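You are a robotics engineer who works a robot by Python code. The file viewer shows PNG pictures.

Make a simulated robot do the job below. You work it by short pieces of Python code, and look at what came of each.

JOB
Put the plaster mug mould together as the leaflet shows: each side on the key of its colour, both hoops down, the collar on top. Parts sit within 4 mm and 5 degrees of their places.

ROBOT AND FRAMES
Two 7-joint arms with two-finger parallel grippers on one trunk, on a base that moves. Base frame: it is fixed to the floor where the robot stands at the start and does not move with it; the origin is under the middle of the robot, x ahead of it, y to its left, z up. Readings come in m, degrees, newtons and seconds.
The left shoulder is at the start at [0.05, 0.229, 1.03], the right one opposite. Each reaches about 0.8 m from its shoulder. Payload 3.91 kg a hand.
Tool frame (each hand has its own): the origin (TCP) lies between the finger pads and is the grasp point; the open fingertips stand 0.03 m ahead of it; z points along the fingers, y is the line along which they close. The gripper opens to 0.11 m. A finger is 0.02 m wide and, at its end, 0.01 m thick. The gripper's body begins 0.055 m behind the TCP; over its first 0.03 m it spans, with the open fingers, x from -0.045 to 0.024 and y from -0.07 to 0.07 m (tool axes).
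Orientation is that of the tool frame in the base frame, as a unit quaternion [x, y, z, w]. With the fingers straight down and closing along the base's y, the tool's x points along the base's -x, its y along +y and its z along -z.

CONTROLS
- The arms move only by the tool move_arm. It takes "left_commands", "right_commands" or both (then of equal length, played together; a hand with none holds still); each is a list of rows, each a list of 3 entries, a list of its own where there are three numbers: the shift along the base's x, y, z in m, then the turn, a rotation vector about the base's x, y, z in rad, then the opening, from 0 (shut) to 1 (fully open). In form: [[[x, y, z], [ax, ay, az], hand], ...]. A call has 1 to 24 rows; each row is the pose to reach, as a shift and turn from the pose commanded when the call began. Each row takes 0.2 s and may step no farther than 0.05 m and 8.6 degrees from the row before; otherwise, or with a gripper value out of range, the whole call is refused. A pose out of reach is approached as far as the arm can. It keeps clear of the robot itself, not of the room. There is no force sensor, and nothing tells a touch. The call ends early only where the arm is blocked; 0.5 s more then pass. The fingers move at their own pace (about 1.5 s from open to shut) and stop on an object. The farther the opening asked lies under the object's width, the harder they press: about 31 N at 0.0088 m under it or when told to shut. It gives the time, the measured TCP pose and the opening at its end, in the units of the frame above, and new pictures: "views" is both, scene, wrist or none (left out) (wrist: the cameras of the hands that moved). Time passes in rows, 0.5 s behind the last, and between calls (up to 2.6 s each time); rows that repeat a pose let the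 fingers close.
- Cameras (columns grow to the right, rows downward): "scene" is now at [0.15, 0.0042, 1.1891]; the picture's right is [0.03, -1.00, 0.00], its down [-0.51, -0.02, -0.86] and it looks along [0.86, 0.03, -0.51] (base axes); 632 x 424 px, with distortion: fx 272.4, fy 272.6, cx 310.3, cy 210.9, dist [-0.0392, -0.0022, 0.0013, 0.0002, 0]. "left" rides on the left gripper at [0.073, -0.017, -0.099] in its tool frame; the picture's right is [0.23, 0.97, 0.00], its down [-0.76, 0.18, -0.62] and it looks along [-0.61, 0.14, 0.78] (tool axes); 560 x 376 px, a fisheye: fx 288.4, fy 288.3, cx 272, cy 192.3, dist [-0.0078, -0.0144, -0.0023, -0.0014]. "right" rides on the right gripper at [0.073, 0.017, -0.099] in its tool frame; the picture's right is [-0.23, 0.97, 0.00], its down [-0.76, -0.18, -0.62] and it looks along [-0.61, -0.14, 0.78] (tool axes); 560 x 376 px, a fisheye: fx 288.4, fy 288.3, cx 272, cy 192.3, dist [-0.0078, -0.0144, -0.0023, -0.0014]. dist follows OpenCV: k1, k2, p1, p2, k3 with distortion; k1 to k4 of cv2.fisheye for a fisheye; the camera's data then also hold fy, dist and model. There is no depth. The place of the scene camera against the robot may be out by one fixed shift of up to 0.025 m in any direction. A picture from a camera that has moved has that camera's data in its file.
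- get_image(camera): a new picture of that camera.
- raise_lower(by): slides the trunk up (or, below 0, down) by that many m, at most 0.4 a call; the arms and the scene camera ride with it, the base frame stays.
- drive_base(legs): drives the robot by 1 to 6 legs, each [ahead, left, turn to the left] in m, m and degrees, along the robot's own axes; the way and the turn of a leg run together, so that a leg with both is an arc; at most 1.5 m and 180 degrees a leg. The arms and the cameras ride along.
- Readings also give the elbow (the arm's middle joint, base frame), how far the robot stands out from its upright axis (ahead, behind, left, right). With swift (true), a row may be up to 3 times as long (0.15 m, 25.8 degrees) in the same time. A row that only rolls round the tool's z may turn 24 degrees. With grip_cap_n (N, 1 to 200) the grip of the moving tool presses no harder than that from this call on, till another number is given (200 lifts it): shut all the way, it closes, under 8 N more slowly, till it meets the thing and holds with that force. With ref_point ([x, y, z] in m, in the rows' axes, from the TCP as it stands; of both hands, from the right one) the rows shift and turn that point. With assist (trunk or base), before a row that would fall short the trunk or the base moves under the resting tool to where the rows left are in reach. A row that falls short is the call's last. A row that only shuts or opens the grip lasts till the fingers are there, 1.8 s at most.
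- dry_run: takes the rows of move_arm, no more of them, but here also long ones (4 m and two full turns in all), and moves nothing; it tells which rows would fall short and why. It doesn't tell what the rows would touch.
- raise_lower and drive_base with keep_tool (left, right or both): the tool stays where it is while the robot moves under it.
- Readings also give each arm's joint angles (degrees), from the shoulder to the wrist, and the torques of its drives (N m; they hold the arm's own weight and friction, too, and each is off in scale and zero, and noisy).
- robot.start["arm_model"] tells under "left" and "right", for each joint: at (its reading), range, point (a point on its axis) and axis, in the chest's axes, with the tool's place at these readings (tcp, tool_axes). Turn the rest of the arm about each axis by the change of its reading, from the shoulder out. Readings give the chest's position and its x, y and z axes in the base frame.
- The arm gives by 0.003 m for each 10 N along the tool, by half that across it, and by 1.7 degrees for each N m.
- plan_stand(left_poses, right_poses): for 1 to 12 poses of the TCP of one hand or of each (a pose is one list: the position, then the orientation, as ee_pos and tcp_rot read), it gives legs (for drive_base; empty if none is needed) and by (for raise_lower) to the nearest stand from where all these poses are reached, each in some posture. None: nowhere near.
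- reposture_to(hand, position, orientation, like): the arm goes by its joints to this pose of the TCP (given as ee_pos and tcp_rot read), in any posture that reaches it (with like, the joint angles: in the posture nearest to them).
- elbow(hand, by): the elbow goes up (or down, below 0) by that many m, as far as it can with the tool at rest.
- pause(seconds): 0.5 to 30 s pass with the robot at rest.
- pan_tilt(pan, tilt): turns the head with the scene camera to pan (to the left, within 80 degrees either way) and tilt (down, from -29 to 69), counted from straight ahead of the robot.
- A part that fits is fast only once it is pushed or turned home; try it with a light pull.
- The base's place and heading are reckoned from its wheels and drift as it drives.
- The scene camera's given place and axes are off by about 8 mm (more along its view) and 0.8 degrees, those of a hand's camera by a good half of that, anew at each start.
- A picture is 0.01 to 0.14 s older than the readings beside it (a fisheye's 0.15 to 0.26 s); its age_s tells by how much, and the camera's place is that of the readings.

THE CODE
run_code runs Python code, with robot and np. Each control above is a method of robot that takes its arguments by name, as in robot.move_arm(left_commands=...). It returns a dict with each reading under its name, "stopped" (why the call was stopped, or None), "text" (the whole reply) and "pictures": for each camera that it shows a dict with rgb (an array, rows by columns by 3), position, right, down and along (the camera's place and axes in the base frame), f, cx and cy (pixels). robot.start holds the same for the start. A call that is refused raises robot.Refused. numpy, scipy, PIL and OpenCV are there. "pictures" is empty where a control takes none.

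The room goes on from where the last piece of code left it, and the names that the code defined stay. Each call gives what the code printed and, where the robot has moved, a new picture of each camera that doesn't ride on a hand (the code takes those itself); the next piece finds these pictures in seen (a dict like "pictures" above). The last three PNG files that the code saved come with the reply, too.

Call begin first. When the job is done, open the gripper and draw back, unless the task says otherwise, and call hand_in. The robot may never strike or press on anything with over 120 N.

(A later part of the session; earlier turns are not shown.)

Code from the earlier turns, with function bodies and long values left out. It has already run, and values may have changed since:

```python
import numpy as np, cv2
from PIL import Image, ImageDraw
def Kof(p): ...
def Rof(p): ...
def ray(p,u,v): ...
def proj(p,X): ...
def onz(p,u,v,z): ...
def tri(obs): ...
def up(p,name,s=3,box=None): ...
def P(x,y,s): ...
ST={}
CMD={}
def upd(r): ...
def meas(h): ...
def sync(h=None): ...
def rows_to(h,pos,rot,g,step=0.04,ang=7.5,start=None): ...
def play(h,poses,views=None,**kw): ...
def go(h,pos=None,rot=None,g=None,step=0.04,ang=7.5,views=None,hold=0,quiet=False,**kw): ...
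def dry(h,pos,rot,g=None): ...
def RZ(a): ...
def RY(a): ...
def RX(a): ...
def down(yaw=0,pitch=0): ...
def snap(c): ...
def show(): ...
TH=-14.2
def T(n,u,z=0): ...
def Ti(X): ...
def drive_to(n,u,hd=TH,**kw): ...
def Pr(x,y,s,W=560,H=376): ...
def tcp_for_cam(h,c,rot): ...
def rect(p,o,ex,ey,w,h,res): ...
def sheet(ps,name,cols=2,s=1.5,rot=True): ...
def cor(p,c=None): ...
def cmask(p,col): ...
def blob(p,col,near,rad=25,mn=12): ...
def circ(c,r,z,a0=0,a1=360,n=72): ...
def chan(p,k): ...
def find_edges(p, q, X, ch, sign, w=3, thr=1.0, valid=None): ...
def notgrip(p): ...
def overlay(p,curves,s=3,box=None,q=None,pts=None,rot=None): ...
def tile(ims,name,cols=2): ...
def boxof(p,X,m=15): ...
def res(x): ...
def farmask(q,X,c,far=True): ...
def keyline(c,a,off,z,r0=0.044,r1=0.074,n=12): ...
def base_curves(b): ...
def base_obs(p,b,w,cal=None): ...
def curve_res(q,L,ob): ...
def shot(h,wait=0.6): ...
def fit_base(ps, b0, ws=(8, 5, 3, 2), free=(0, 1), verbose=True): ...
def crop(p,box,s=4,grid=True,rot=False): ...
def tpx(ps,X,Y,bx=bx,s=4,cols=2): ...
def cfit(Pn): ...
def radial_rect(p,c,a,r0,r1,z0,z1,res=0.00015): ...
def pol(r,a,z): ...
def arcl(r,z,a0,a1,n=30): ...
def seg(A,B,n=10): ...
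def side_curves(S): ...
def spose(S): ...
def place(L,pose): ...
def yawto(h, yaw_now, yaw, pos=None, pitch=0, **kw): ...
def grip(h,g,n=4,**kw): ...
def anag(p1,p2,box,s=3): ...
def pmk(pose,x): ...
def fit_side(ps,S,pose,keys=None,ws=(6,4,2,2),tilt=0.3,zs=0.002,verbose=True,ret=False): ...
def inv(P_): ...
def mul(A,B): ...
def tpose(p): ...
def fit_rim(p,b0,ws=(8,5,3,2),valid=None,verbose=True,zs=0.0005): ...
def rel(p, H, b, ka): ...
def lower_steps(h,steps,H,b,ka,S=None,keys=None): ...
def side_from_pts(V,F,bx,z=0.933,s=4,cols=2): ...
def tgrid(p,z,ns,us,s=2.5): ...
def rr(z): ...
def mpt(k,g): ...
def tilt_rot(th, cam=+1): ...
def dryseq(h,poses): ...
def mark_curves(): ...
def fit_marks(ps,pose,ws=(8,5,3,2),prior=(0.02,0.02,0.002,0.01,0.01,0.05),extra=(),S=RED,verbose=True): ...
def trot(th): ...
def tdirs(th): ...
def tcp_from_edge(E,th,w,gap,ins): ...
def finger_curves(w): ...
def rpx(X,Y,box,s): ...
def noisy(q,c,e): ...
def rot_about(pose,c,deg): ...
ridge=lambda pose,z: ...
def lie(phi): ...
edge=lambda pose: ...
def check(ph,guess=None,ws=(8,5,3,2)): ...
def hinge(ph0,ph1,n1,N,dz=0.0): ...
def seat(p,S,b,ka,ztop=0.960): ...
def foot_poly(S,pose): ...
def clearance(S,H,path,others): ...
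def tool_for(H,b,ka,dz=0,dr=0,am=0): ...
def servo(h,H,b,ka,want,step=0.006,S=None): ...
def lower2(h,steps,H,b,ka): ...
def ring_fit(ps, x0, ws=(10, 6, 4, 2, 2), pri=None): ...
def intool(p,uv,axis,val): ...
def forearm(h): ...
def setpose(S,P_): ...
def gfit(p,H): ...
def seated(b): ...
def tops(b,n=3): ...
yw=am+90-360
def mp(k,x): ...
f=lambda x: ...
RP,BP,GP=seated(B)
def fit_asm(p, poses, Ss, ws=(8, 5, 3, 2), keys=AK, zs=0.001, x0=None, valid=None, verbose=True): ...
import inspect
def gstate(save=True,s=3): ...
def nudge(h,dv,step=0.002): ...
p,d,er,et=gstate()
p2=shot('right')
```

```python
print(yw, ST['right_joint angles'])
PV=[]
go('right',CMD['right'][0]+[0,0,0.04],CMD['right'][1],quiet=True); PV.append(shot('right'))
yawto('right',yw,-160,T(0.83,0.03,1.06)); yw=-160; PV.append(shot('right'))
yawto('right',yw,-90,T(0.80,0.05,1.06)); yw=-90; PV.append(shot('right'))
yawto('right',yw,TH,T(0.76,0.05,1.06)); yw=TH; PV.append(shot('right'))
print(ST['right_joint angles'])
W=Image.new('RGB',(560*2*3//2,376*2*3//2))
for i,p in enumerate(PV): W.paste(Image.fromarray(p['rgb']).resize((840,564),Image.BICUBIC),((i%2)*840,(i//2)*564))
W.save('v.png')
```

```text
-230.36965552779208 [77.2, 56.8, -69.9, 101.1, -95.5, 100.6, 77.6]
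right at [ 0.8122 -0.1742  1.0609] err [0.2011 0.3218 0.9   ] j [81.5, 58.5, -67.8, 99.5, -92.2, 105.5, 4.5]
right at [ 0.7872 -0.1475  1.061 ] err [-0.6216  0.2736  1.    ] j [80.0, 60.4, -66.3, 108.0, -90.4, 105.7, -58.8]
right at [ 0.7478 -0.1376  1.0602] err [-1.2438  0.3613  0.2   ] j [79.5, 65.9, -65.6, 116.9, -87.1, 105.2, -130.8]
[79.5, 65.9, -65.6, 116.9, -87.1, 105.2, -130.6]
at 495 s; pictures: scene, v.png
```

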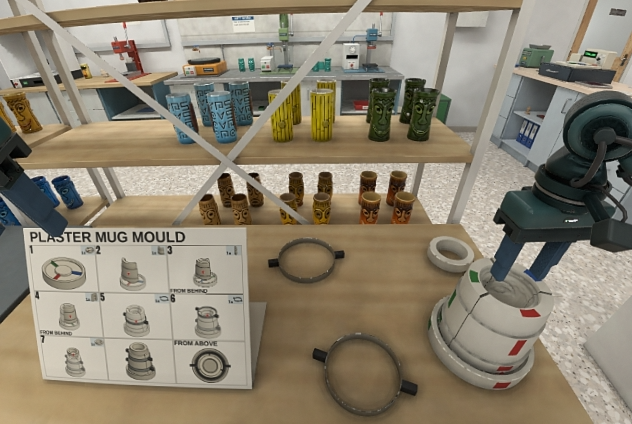

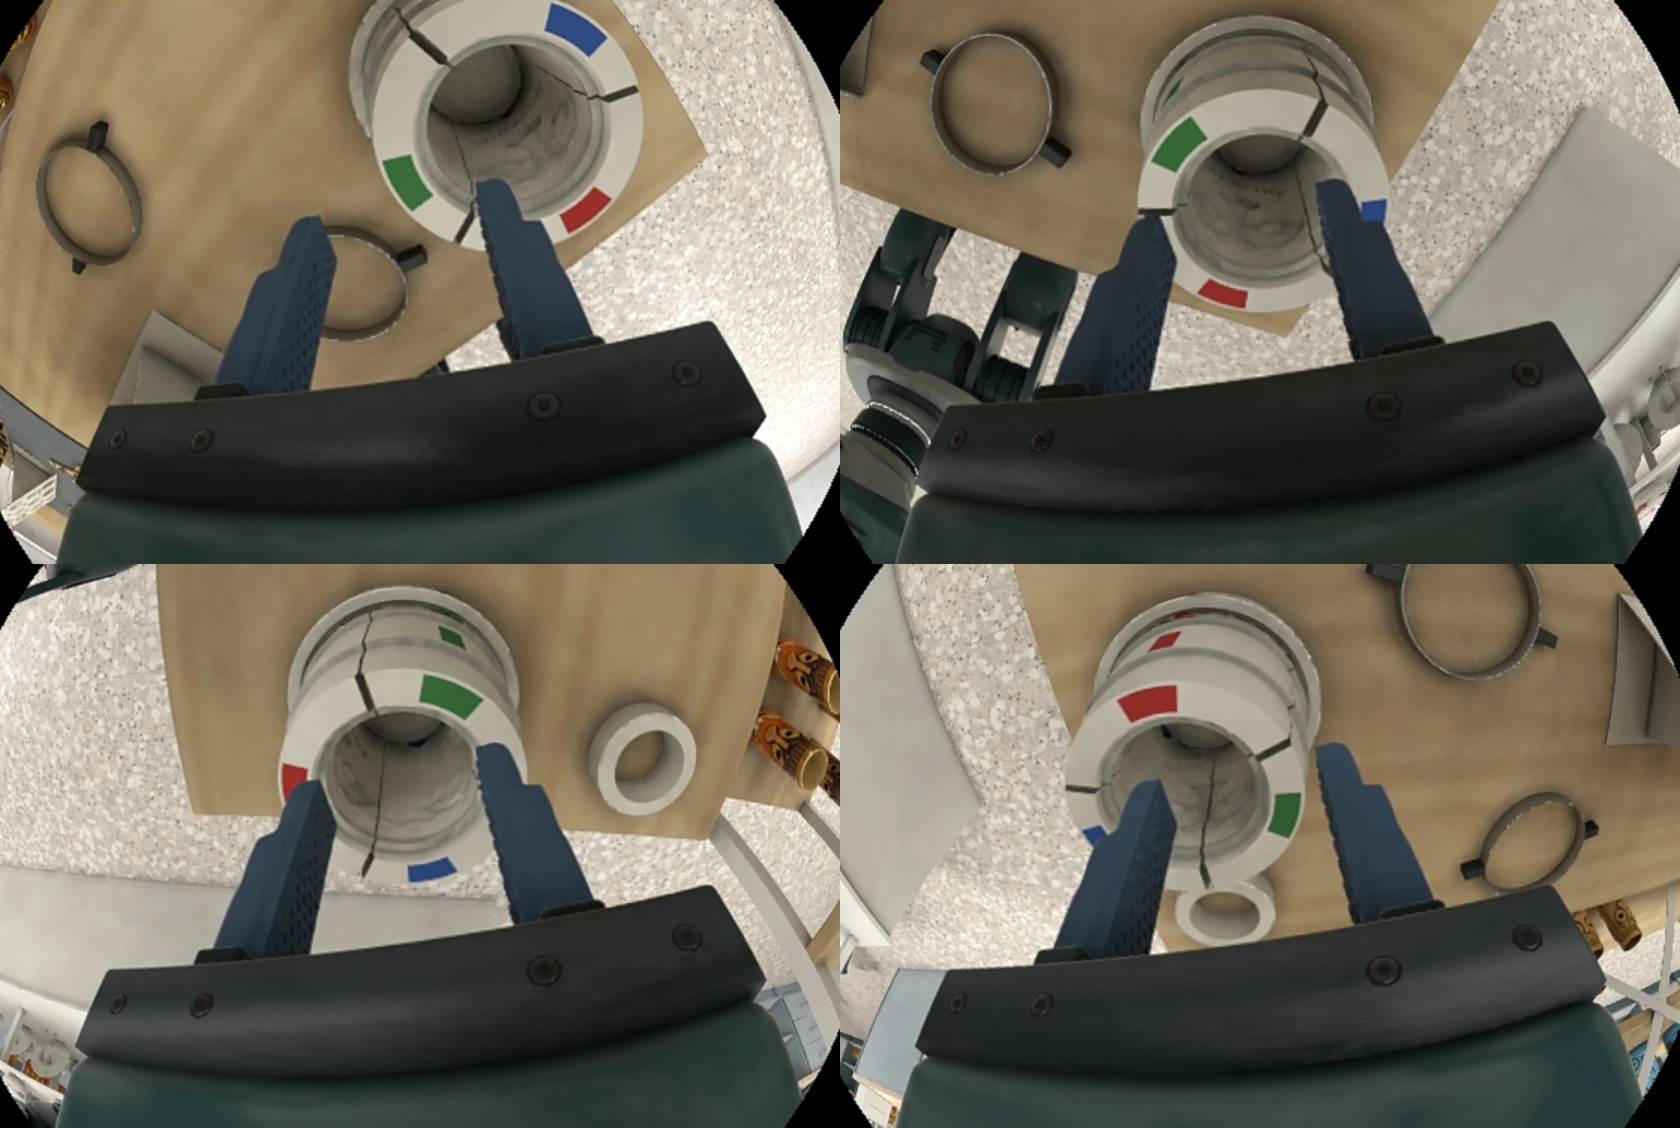

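```python
for p in PV:
    x,La=fit_asm(p,[spose(RP),spose(BP),spose(GP)],[RP,BP,GP])
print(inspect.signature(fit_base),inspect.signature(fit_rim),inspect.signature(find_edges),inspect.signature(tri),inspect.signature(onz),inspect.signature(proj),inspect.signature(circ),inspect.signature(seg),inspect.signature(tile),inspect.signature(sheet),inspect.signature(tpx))
HV=[]
grip('right',0.09/0.11,1)
yawto('right',yw,-60,T(0.80,0.24,1.06)); yw=-60
go('right',T(0.80,0.24,0.93),down(yw),quiet=True); HV.append(shot('right'))
yawto('right',yw,-20,T(0.83,0.25,0.90)); yw=-20; HV.append(shot('right'))
yawto('right',yw,-100,T(0.75,0.20,0.90)); yw=-100; HV.append(shot('right'))
W=Image.new('RGB',(560*2*3//2,376*2*3//2))
for i,p in enumerate(HV): W.paste(Image.fromarray(p['rgb']).resize((840,564),Image.BICUBIC),((i%2)*840,(i//2)*564))
W.save('v.png')
```

```text
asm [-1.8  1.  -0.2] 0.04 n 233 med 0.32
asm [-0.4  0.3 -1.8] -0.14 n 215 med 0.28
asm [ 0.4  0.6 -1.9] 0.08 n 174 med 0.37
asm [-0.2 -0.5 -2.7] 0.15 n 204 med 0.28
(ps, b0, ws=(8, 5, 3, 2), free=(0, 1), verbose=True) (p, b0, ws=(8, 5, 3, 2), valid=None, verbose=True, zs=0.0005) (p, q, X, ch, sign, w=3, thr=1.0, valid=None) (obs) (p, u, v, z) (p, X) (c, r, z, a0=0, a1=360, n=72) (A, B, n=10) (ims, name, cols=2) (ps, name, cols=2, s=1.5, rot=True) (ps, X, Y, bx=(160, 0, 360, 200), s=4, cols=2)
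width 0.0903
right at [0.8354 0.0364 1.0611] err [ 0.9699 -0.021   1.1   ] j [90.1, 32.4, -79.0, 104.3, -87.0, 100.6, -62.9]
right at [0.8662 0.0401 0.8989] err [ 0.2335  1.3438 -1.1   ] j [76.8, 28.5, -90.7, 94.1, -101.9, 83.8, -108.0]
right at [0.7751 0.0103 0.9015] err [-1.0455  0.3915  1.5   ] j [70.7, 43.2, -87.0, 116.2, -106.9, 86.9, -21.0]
at 505 s; pictures: scene, v.png
```

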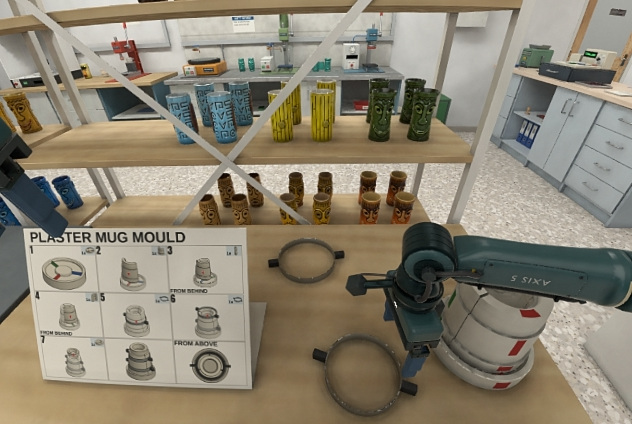

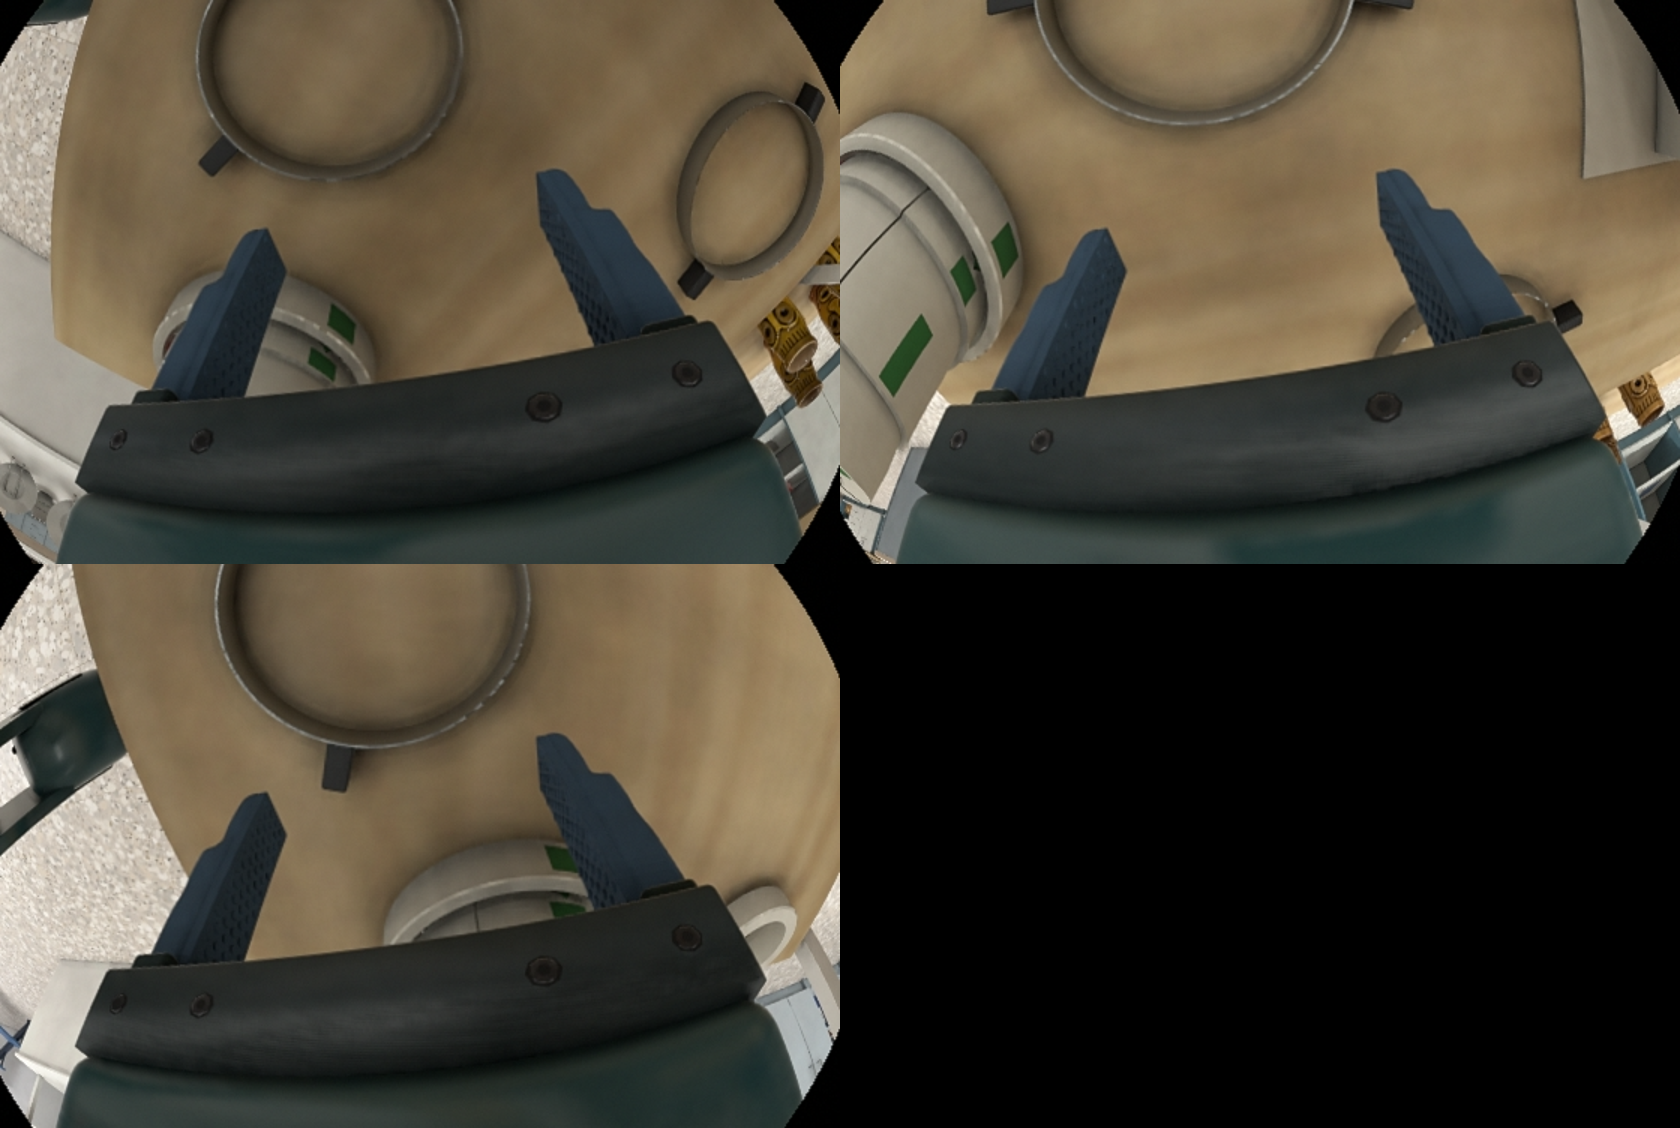

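```python
go('right',T(0.74,0.27,0.93),down(yw),quiet=True); HV.append(shot('right'))
yawto('right',yw,-180,T(0.75,0.24,0.93)); yw=-180; HV.append(shot('right')); print(ST['right_elbow'])
yawto('right',yw,-20,T(0.71,0.25,0.93)); yw=-20; HV.append(shot('right')); print(ST['right_elbow'])
W=Image.new('RGB',(1680,1680))
for i,p in enumerate(HV[3:]): W.paste(Image.fromarray(p['rgb']).crop((100,0,380,210)).resize((840,630),Image.BICUBIC),((i%2)*840,(i//2)*630))
W.crop((0,0,1680,1260)).save('v.png')
```

```text
right at [0.7856 0.0509 0.9312] err [-0.3578  2.2137  1.2   ] j [68.4, 35.2, -78.9, 115.1, -106.8, 95.8, 63.3]
[0.6316, -0.2078, 1.0967]
right at [0.7492 0.0683 0.9308] err [-0.433   0.1069  0.8   ] j [77.1, 35.6, -90.6, 122.5, -103.2, 88.7, -87.4]
[0.6414, -0.2102, 1.1279]
at 515 s; pictures: scene, v.png
```

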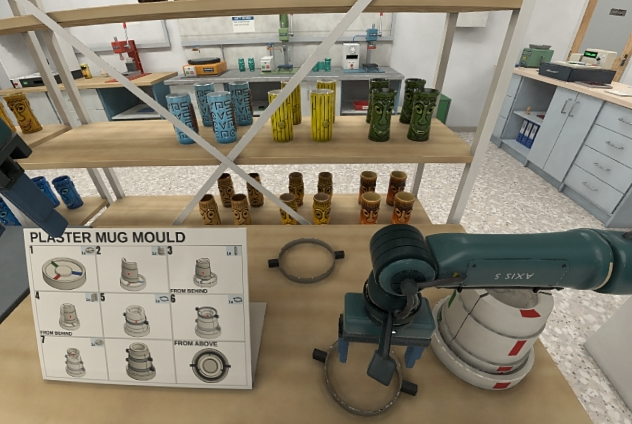

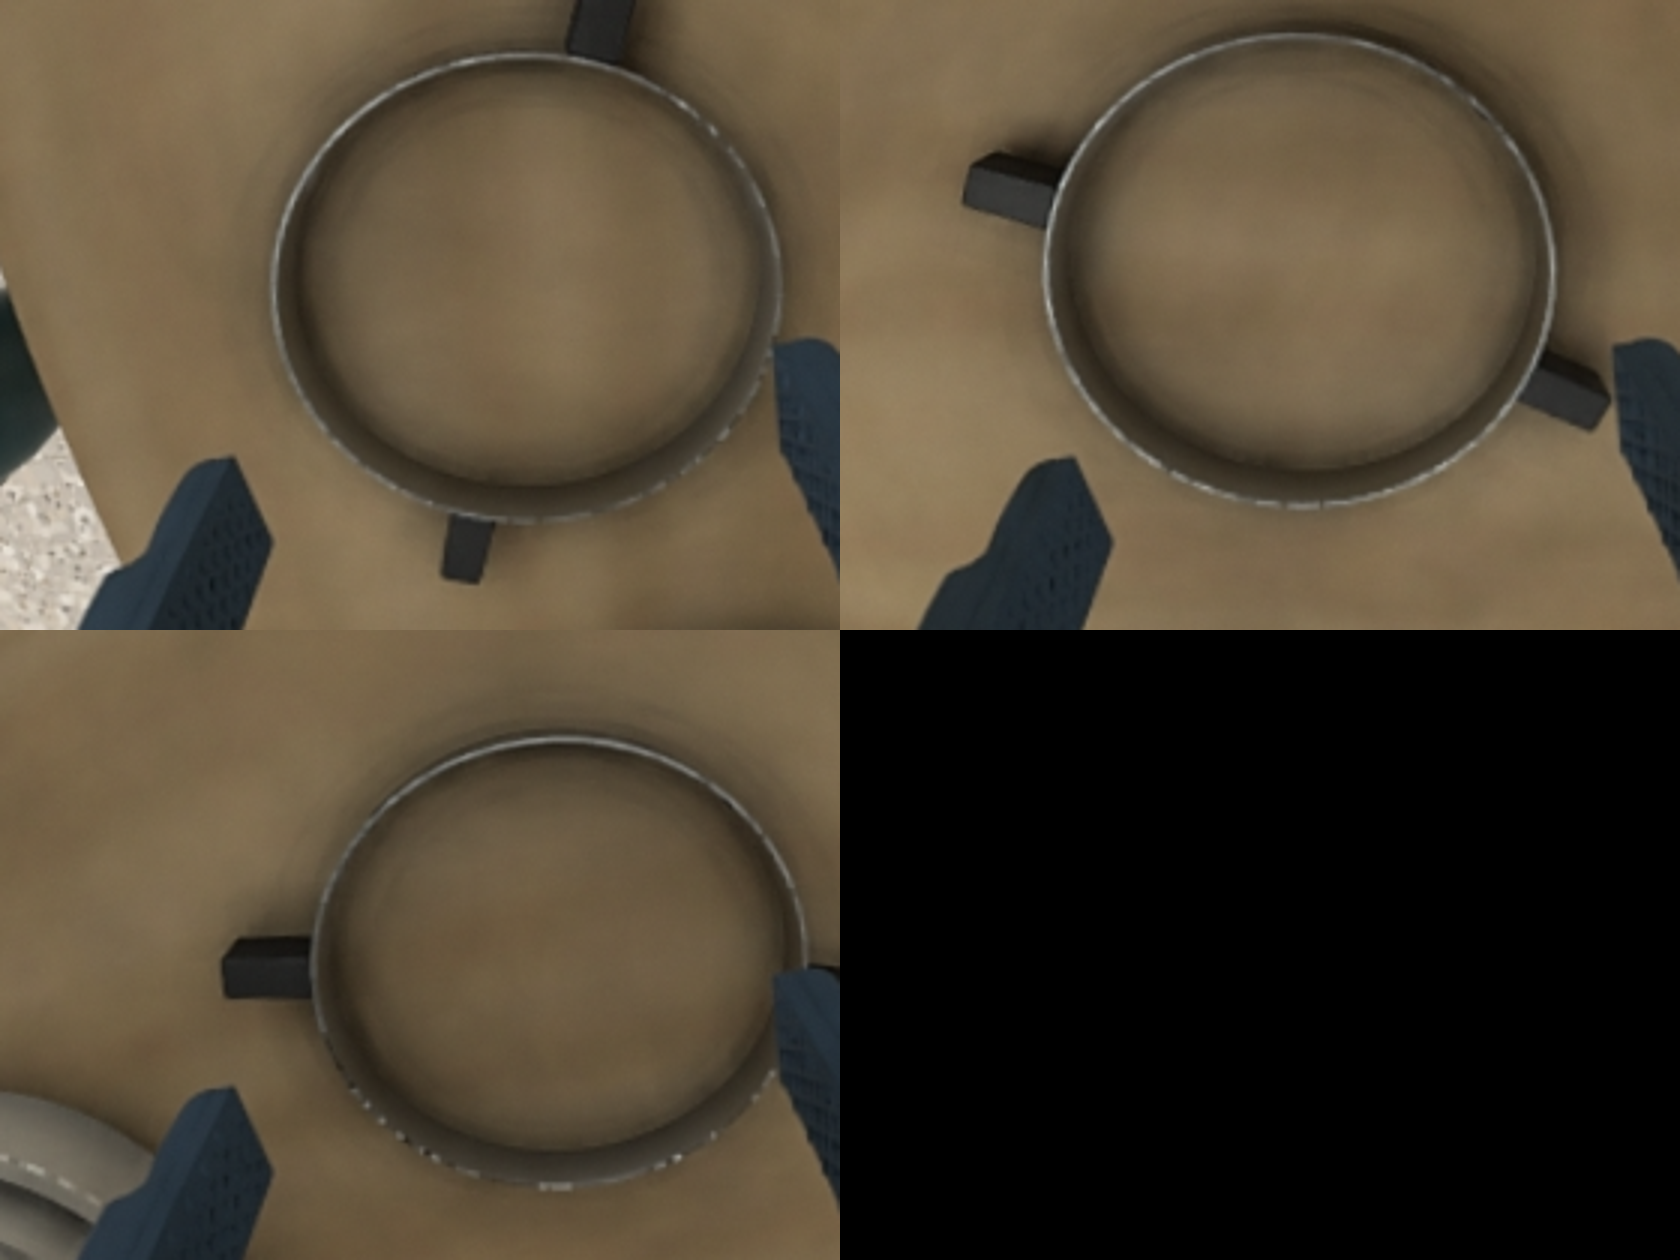

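```python
from scipy import ndimage as ndi
from scipy.optimize import least_squares
def ridge(p,q,X,w=5,thr=8,valid=None):
    uv=proj(q,X); t=np.gradient(uv,axis=0); t/=np.linalg.norm(t,axis=1)[:,None]+1e-9; nr=np.c_[-t[:,1],t[:,0]]
    I=p['rgb'][:,:,2].astype(float); S=np.arange(-w-2,w+2.01,0.25); ix=[];U=[]
    for i in range(len(X)):
        P=uv[i]+S[:,None]*nr[i]
        if P[:,0].min()<1 or P[:,0].max()>558 or P[:,1].min()<1 or P[:,1].max()>374: continue
        if valid is not None and not valid[P[:,1].round().astype(int),P[:,0].round().astype(int)].all(): continue
        v=ndi.map_coordinates(I,[P[:,1],P[:,0]],order=3,prefilter=False)
        r=v[8:-8]-np.maximum(v[:-16],v[16:]); j=r.argmax()
        if r[j]>thr and 0<j<len(r)-1: 
            k=j+8; kk=k-3+v[k-3:k+4].argmax(); ix.append(i); U.append(P[kk])
    return np.array(ix,int),np.array(U).reshape(-1,2),nr[ix] if len(ix) else np.zeros((0,2))
def hoop_fit(ps,x0,ws=(14,6,3,2),free=(0,1,2,3),verbose=True):
    x=np.array(x0,float); mk=lambda x: circ(x[:2],x[3],x[2],n=160); free=list(free)
    for w in ws:
        O=[(cor(p),)+ridge(p,cor(p),mk(x),w,6,notgrip(p)) for p in ps]
        def f(y):
            xx=x.copy(); xx[free]=y; X=mk(xx)
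            return np.concatenate([((proj(q,X[ix])-uv)*nr).sum(1) for q,ix,uv,nr in O if len(ix)])
        s=least_squares(f,x[free],loss='cauchy',f_scale=0.6,x_scale=1e-3); x[free]=s.x
    if verbose: print('hoop',x,Ti(np.r_[x[:2],0]),'n',[len(o[1]) for o in O],'med',np.median(abs(s.fun)).round(2))
    return x
c=[onz(cor(HV[3]),100+527/3,287/3,0.795),onz(cor(HV[4]),100+(1300-840)/3,270/3,0.795)]; print(c,[Ti(a) for a in c])
H1=hoop_fit(HV[3:6],np.r_[np.mean(c,0)[:2],0.795,0.079])
H1=hoop_fit(HV,H1,ws=(4,3,2))
def P3(i,x,y): return (cor(HV[3+i]),100+((x-840*(i%2))+.5)/3-.5,((y-630*(i//2))+.5)/3-.5)
for nm,pts in dict(R1=[(0,441,577),(1,1610,399),(2,227,997)],R2=[(0,481,583),(1,1593,431),(2,221,962)]).items():
    print(nm,[onz(*P3(*a),0.797) for a in pts])
for a in [(1,963,202),(1,969,168),(1,1000,151)]: print(onz(*P3(*a),0.797))
```

```text
[array([0.7845, 0.0714, 0.795 ]), array([0.7849, 0.0643, 0.795 ])] [array([0.743 , 0.2617, 0.795 ]), array([0.7451, 0.2549, 0.795 ])]
hoop [0.7814 0.0671 0.7999 0.0702] [0.7411 0.2567 0.    ] n [138, 152, 107] med 0.26
hoop [0.7818 0.0669 0.7998 0.0705] [0.7415 0.2567 0.    ] n [76, 74, 88, 137, 150, 108] med 0.27
R1 [array([ 0.7193, -0.0096,  0.797 ]), array([ 0.7283, -0.0158,  0.797 ]), array([ 0.7297, -0.0161,  0.797 ])]
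R2 [array([ 0.7306, -0.0171,  0.797 ]), array([ 0.7183, -0.0096,  0.797 ]), array([ 0.7202, -0.0099,  0.797 ])]
[0.8336 0.1498 0.797 ]
[0.8423 0.1442 0.797 ]
[0.8434 0.1336 0.797 ]
at 515 s; pictures: none, as the robot has not moved
```

```python
print(onz(cor(HV[0]),750/1.5,185/1.5,0.79),Ti(onz(cor(HV[0]),750/1.5,185/1.5,0.79)))
HF=[]
go('right',T(0.72,0.25,0.99),down(yw),quiet=True)
print(dry('right',T(0.93,0.28,0.98),down(yw,0)) if False else '')
for pos,rot in [(T(0.93,0.28,0.97),down(-20,0)),(T(0.96,0.28,0.95),down(-20,20)),(T(0.96,0.28,0.95),down(-20,-20))]:
    print(rot.apply([0,0,1]))
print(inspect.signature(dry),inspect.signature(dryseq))
dryseq('right',[(T(0.93,0.28,0.99),down(-20,0))])
```

```text
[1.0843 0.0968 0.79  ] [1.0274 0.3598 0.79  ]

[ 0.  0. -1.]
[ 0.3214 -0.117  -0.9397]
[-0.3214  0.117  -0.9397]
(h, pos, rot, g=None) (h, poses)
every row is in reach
at 515 s; pictures: scene
```

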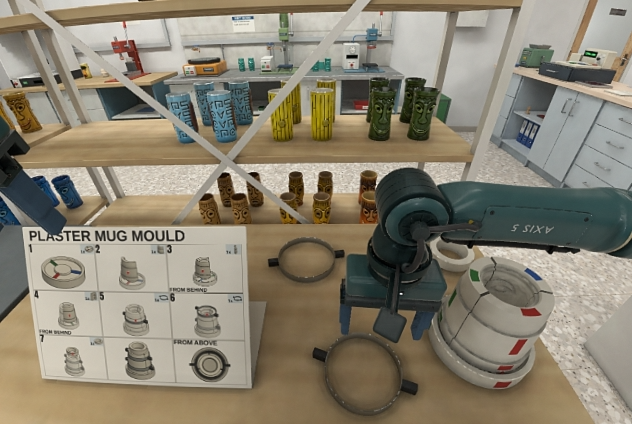

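```python
dryseq('right',[(T(0.96,0.31,0.97),down(-20,0)),(T(0.97,0.31,0.94),down(-20,0))])
go('right',T(0.95,0.30,0.97),down(yw),quiet=True); HF.append(shot('right')); print(ST['right_elbow'],ST['right_joint angles'])
go('right',T(0.98,0.27,0.92),down(yw,10),quiet=True); HF.append(shot('right')); print(ST['right_elbow'],ST['right_joint angles'])
W=Image.new('RGB',(1680,564))
for i,p in enumerate(HF): W.paste(Image.fromarray(p['rgb']).resize((840,564),Image.BICUBIC),((i%2)*840,(i//2)*564))
W.save('v.png')
H2=hoop_fit([HV[0],PV[0],PV[3]]+HF,np.r_[1.0843,0.0968,0.80,0.077])
```

```text
every row is in reach
[0.7307, -0.0851, 1.1636] [85.5, 7.2, -86.5, 53.6, -95.2, 89.6, -127.9]
[0.7199, -0.1, 1.1416] [81.7, 10.9, -90.4, 55.8, -103.7, 77.6, -127.7]
hoop [1.1008 0.0979 0.7961 0.0783] [1.0431 0.365  0.    ] n [28, 12, 22, 74, 69] med 0.5
at 519 s; pictures: scene, v.png
```

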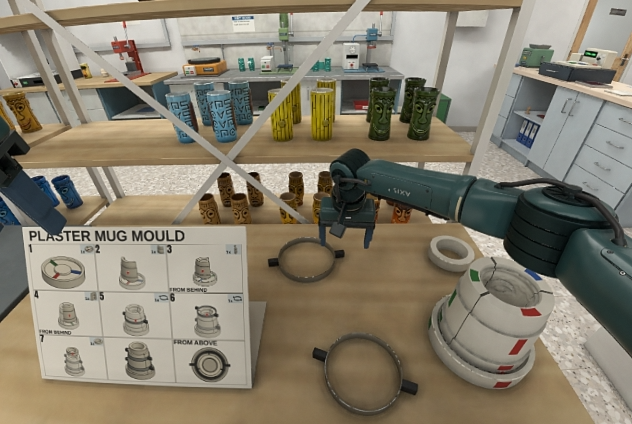

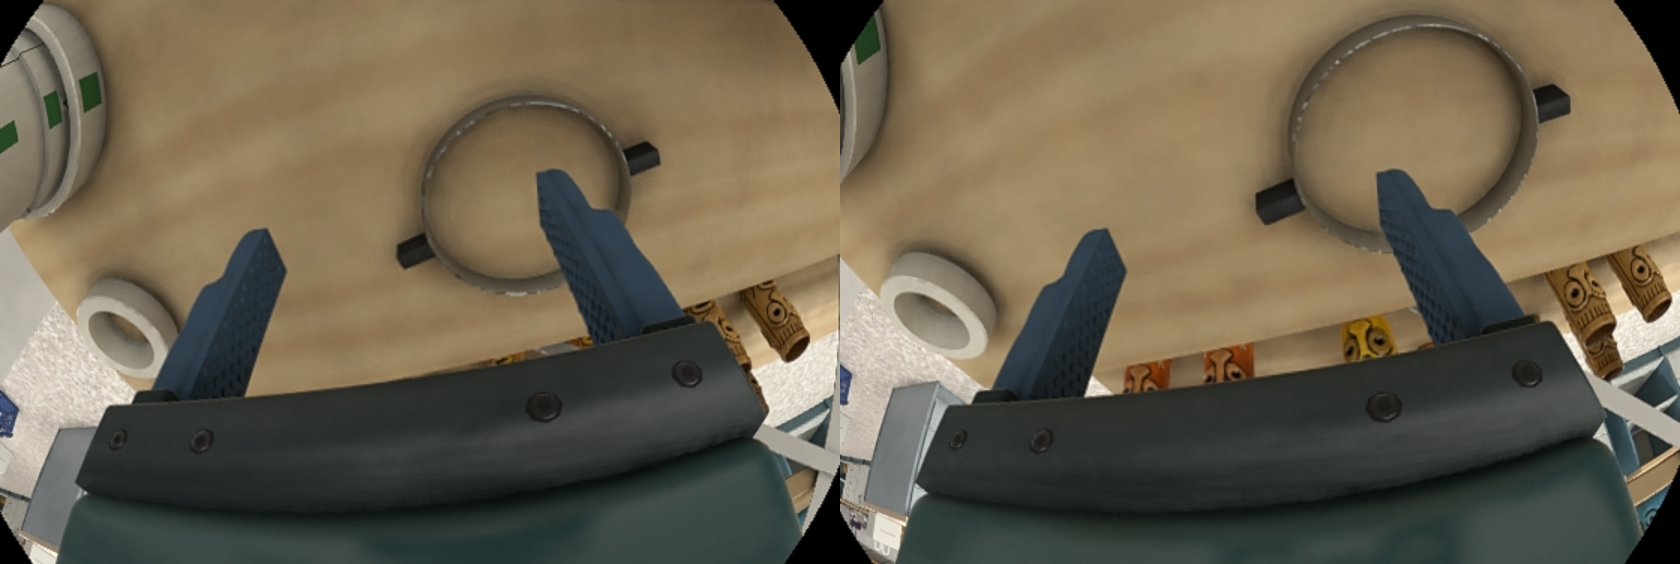

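```python
def hoop_curves(r,h=0.02,lug=(0.001,0.027,0.012),dr=0.001):
    # hoop frame: origin at centre of the top rim, x along the lugs
    L=[circ([0,0],r,0,n=160),circ([0,0],r+dr,-h,n=160)]
    for s in (1,-1):
        a,b,w=r+lug[0],r+lug[1],lug[2]/2
        c=[np.array([s*a,-w,0]),np.array([s*b,-w,0]),np.array([s*b,w,0]),np.array([s*a,w,0])]
        L+= [np.vstack([seg(c[i],c[i+1],6) for i in range(3)])]
        L+= [np.vstack([seg(c[i],c[i+1],6) for i in range(3)])+[0,0,-h]]
    return L
H2=hoop_fit(HF,np.r_[H2[:2],0.7995,0.078],ws=(4,3,2),free=(0,1,3))
a=onz(cor(HF[1]),(1262-840)/1.5,213/1.5,0.7995); b=onz(cor(HF[1]),(1569-840)/1.5,106/1.5,0.7995); print(Ti(a),Ti(b),np.degrees(np.arctan2(*(b-a)[1::-1])))
A2=np.degrees(np.arctan2(*(b-a)[1::-1])); A1=54.1
P2=(np.r_[H2[:2],H2[2]],RZ(A2)); P1=(np.r_[H1[:2],H1[2]],RZ(A1))
ims=[overlay(HF[1],place(hoop_curves(H2[3]),P2),4,(260,0,500,190),rot=False),overlay(HV[4],place(hoop_curves(H1[3]),P1),4,(130,0,370,190),rot=False)]
tile(ims,'v.png')
for j in ST['arm_model']['right']['joints'] if 'joints' in ST['arm_model']['right'] else ST['arm_model']['right']: print(j)
print(ST['chest position'],ST['trunk travel left (down, up)'],CMD['left'])
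```

```text
hoop [1.0989 0.0972 0.7995 0.0778] [1.0415 0.3638 0.    ] n [64, 74] med 0.49
[1.0531 0.2612 0.7995] [1.026  0.4669 0.7995] 83.28211957640065
at
range
point
axis
slides
tcp
tool_axes
[0.4417, 0.2449, 1.1873] [-0.409, 0.094] (array([0.8407, 0.4561, 1.1917]), Rotation.from_matrix(array([[-0.9575,  0.1288,  0.2582],
                            [ 0.1246,  0.9917, -0.0326],
                            [-0.2603,  0.0009, -0.9655]])))
at 519 s; pictures: v.png
```

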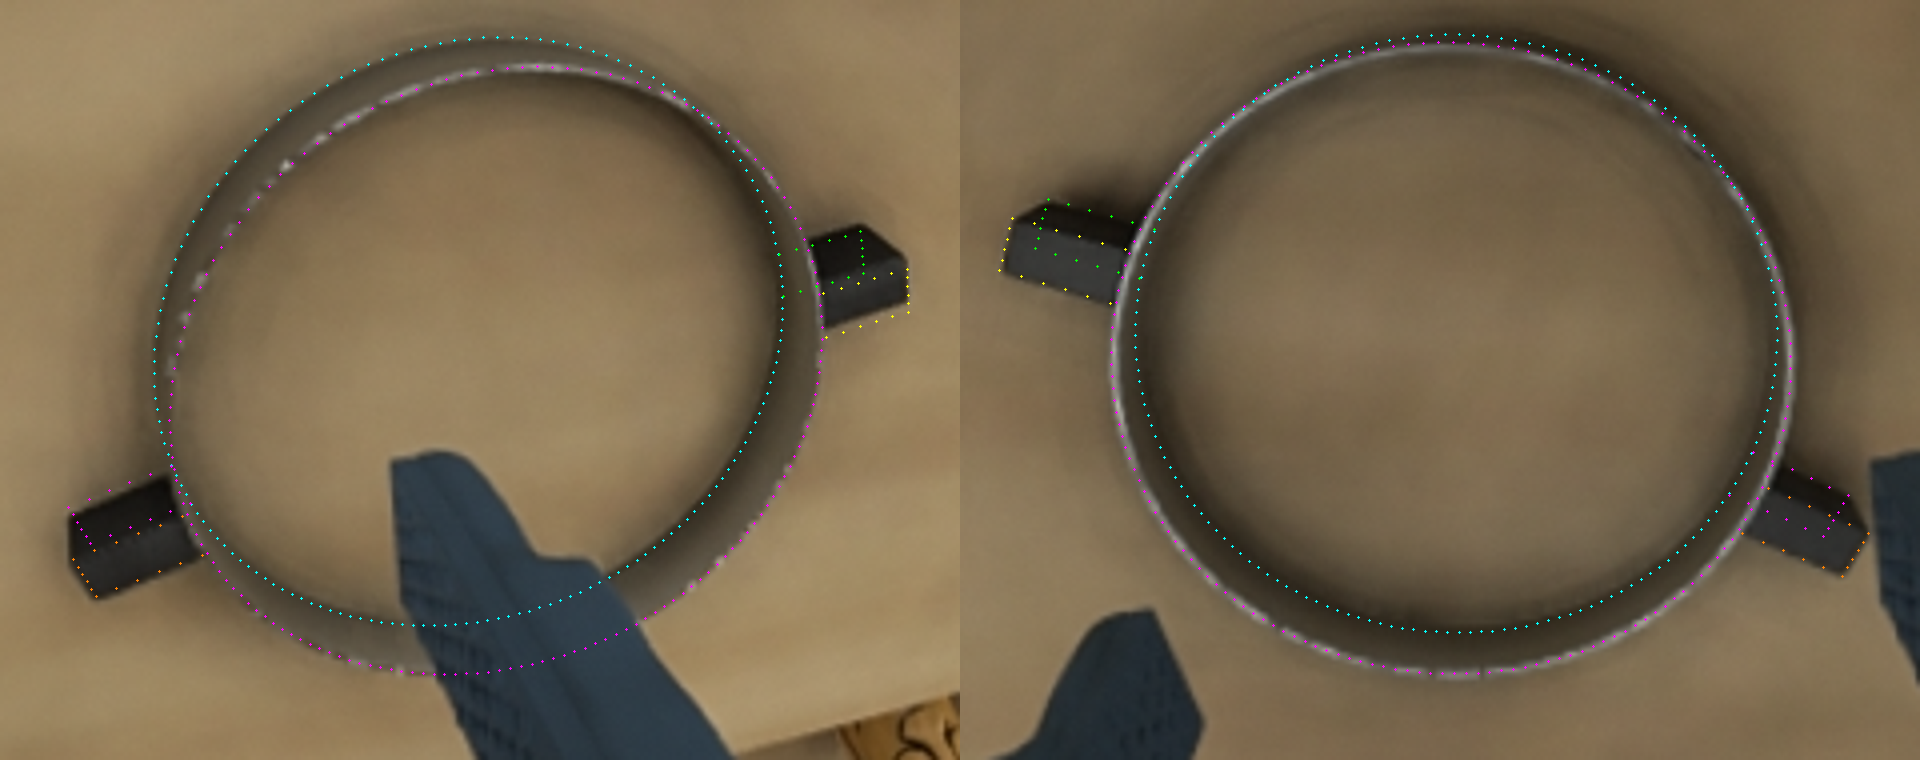

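```python
print(ST['arm_model']['right']['range'])
A2=84.0
ga=200+TH   # base angle of the grip point
G=np.r_[H2[:2],0]+pol(0.0782,ga,0.812); gy=ga-270
print(Ti(G),gy,down(gy).apply([0,1,0]),np.cos(np.radians(ga)),np.sin(np.radians(ga)))
dryseq('right',[(G+[0,0,0.1],down(gy)),(G,down(gy))])
print(robot.plan_stand(right_poses=[list(G)+list(down(gy).as_quat())])['text'])
```

```text
[[-66.0, 170.0], [-23.0, 147.0], [-147.0, 147.0], [2.0, 144.0], [-164.0, 164.0], [-115.0, 115.0], [-172.0, 172.0]]
[0.968  0.3371 0.812 ] -84.19999999999999 [0.9949 0.1011 0.    ] -0.9948807088287882 -0.10105629718294659
right hand would fall short: row 2 (row 2: the arm is stretched; short by 0.025 m and 0.0 degrees; the last pose is in reach with the trunk moved by -0.05 m; with assist the robot looks for a place from which the rows are in reach)
legs: [[0.075, 0.15, 0.0]]
by: -0.2
at 519 s; pictures: scene
```

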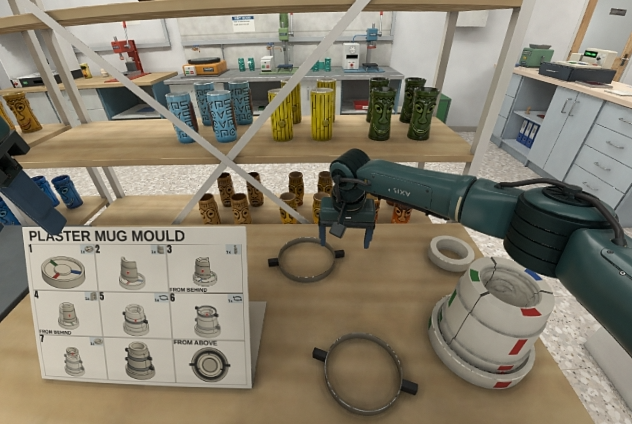

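```python
print(ST['stands out'],ST['robot x, y, heading'],ST['chest axes'])
ims=[crop(PV[1],(0,110,200,330),4),crop(HV[2],(0,30,140,250),4)]
W=Image.new('RGB',(1400,880)); W.paste(ims[0],(0,0)); W.paste(ims[1],(820,0)); W.save('v.png')
print(ST['arm_model']['right']['slides'])
```

```text
[0.647, 0.295, 0.586, 0.331] [0.4448, 0.2455, -14.5] [[0.9687, -0.2482, 0.0], [0.2482, 0.9687, 0.0], [0.0, 0.0, 1.0]]
[False, False, False, False, False, False, False]
at 519 s; pictures: v.png
```

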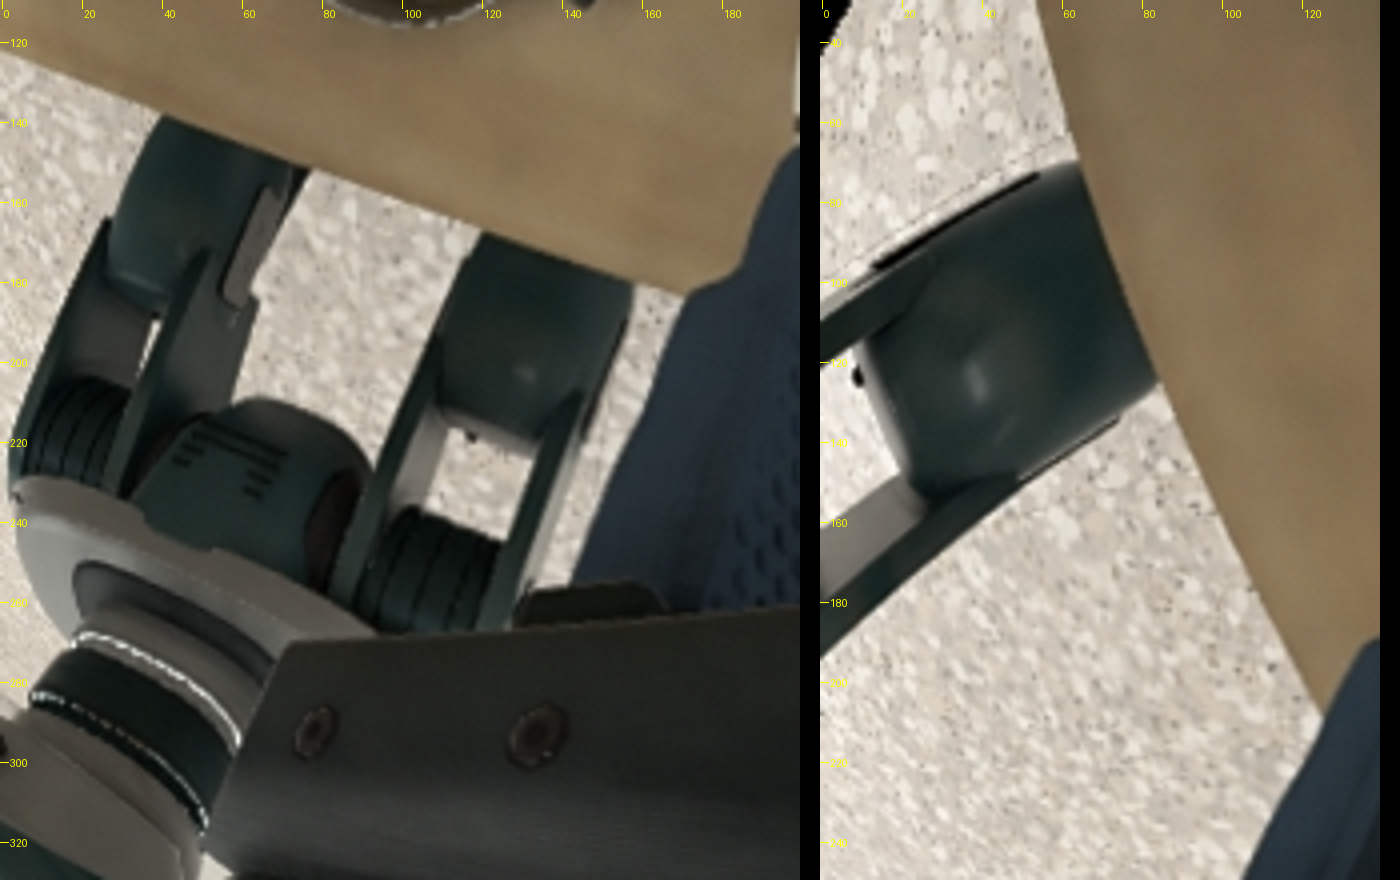

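```python
go('right',T(0.95,0.30,0.97),down(-20),g=0.04/0.11,quiet=True)
r=robot.raise_lower(by=-0.07,keep_tool='both'); upd(r); print(r['stopped'],ST['chest position'],ST['right_elbow'],ST['left_elbow']); sync()
yawto('right',-20,gy,G+[0,0,0.13]); yw=gy
print(ST['right_elbow'])
dryseq('right',[(G+[0,0,0.06],down(gy)),(G,down(gy))])
go('right',G+[0,0,0.06],down(gy),step=0.02,quiet=True); print(ST['right_elbow'],ST['right_joint angles'])
p=shot('right'); HF.append(p)
H2b=hoop_fit([p],H2,ws=(6,3,2),free=(0,1))
overlay(p,place(hoop_curves(H2[3]),(np.r_[H2b[:3]],RZ(A2))),3,rot=False).save('v.png')
```

```text
None [0.4431, 0.2464, 1.1202] [0.7315, -0.0804, 1.1341] [0.7175, 0.6965, 1.2078]
right at [1.022  0.0915 0.9412] err [ 0.8889  2.1775 -0.8   ] j [89.6, -4.4, -85.5, 35.9, -93.9, 92.1, -69.8]
[0.7407, -0.0211, 1.1192]
every row is in reach
[0.7415, -0.0172, 1.0837] [83.2, -5.3, -87.9, 33.9, -96.0, 85.6, -71.0]
hoop [1.1011 0.0994 0.7995 0.0778] [1.0431 0.3664 0.    ] n [12] med 0.2
at 526 s; pictures: scene, v.png
```

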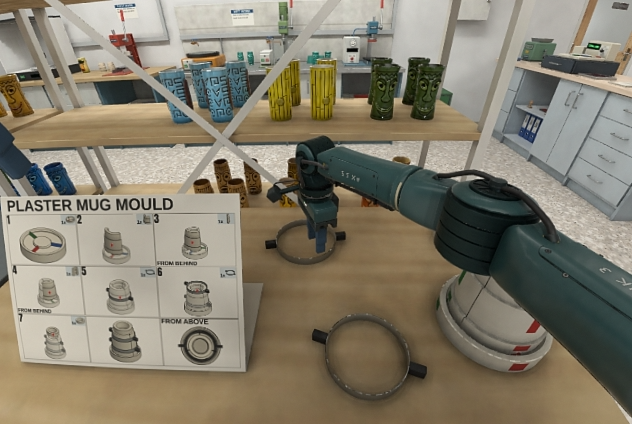

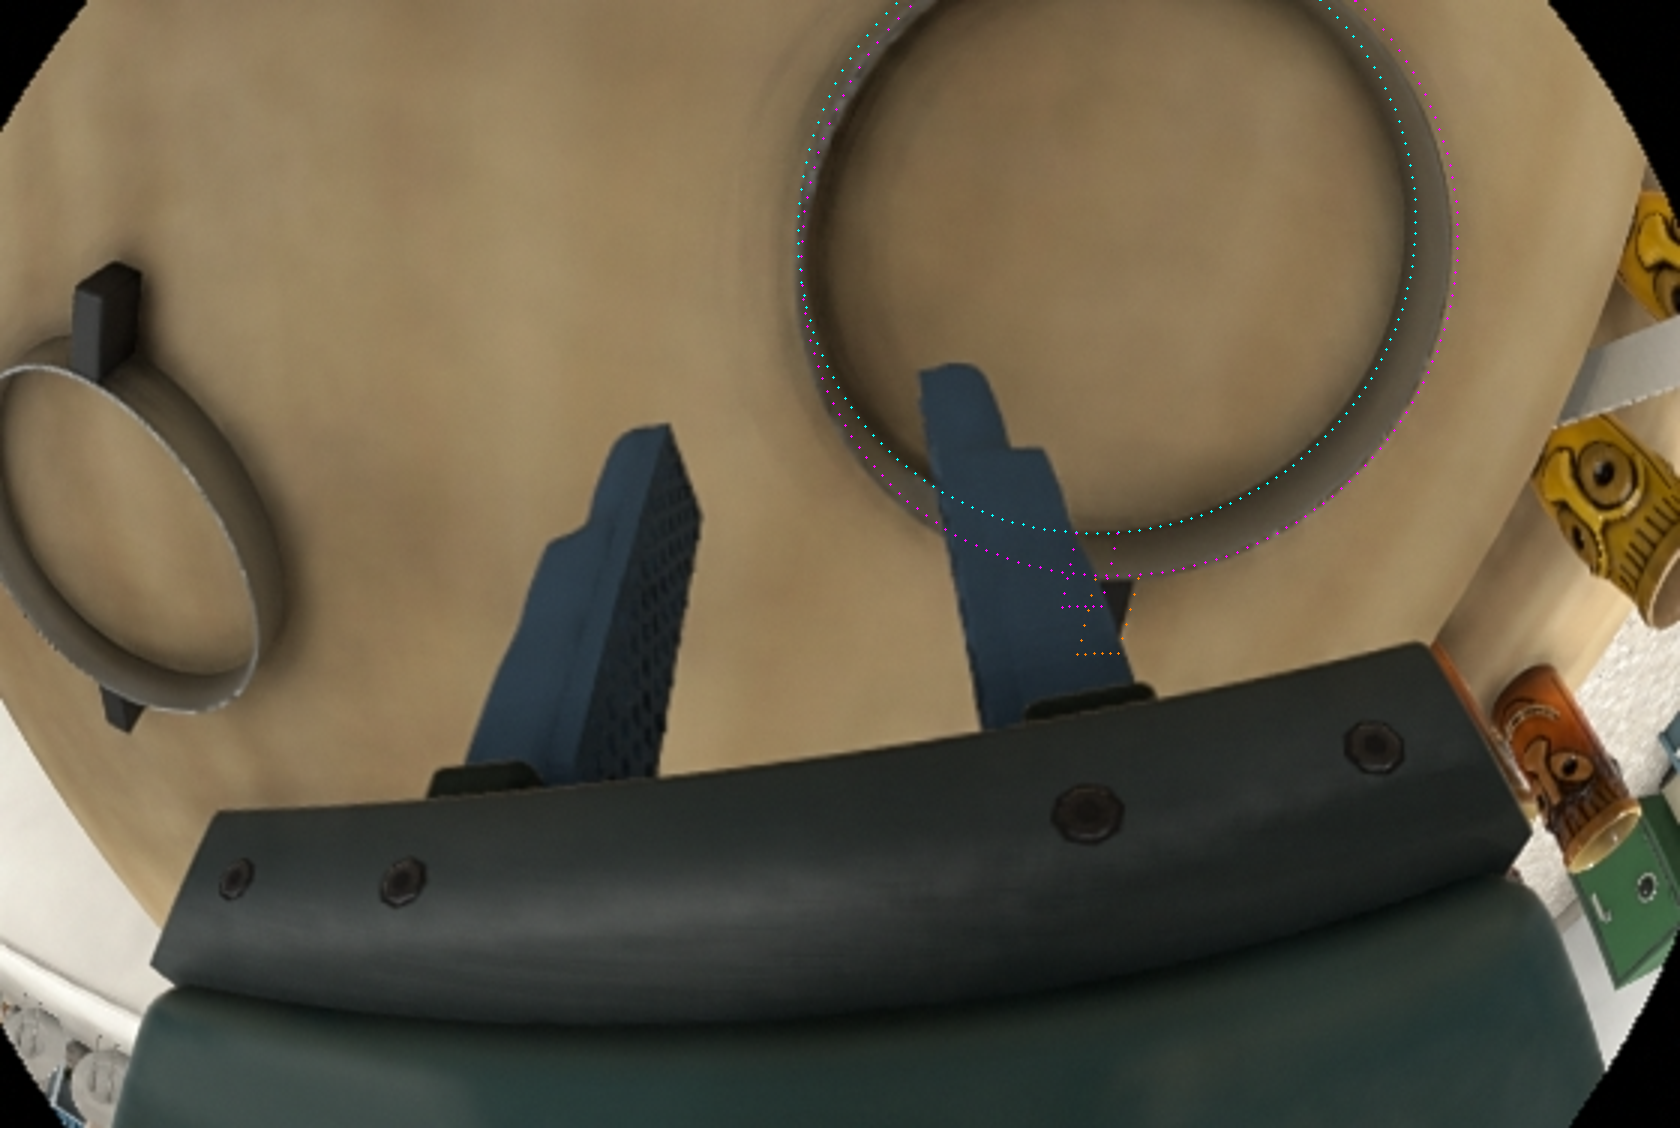

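```python
go('right',G+[0,0,0.001],down(gy),step=0.012,quiet=True); print(meas('right')[0],G,ST['right_joint torques'])
pa=shot('right')
grip('right',0,5)
pb=shot('right'); print(ST['right_joint torques'])
go('right',G+[0,0,0.02],down(gy),step=0.007,quiet=True)
pc=shot('right'); print(ST['right_joint torques'],ST['right_grip_width'])
HH2=mul(inv(tpose(pb)),(np.r_[H2[:3]],RZ(A2)))
tile([overlay(p,place(hoop_curves(H2[3]),mul(tpose(p),HH2)),2,(100,0,560,300),rot=False) for p in (pa,pb,pc)],'v.png')
```

```text
[1.0209 0.0894 0.8124] [1.0211 0.0893 0.812 ] [14.57, -1.35, 3.33, -0.42, -0.01, -0.13, 0.17]
width 0.0009
[14.46, -0.72, 3.69, -0.21, -0.02, -0.1, 0.11]
[15.38, -1.23, 4.51, -0.43, 0.01, -0.14, 0.1] 0.0009
at 532 s; pictures: scene, v.png
```

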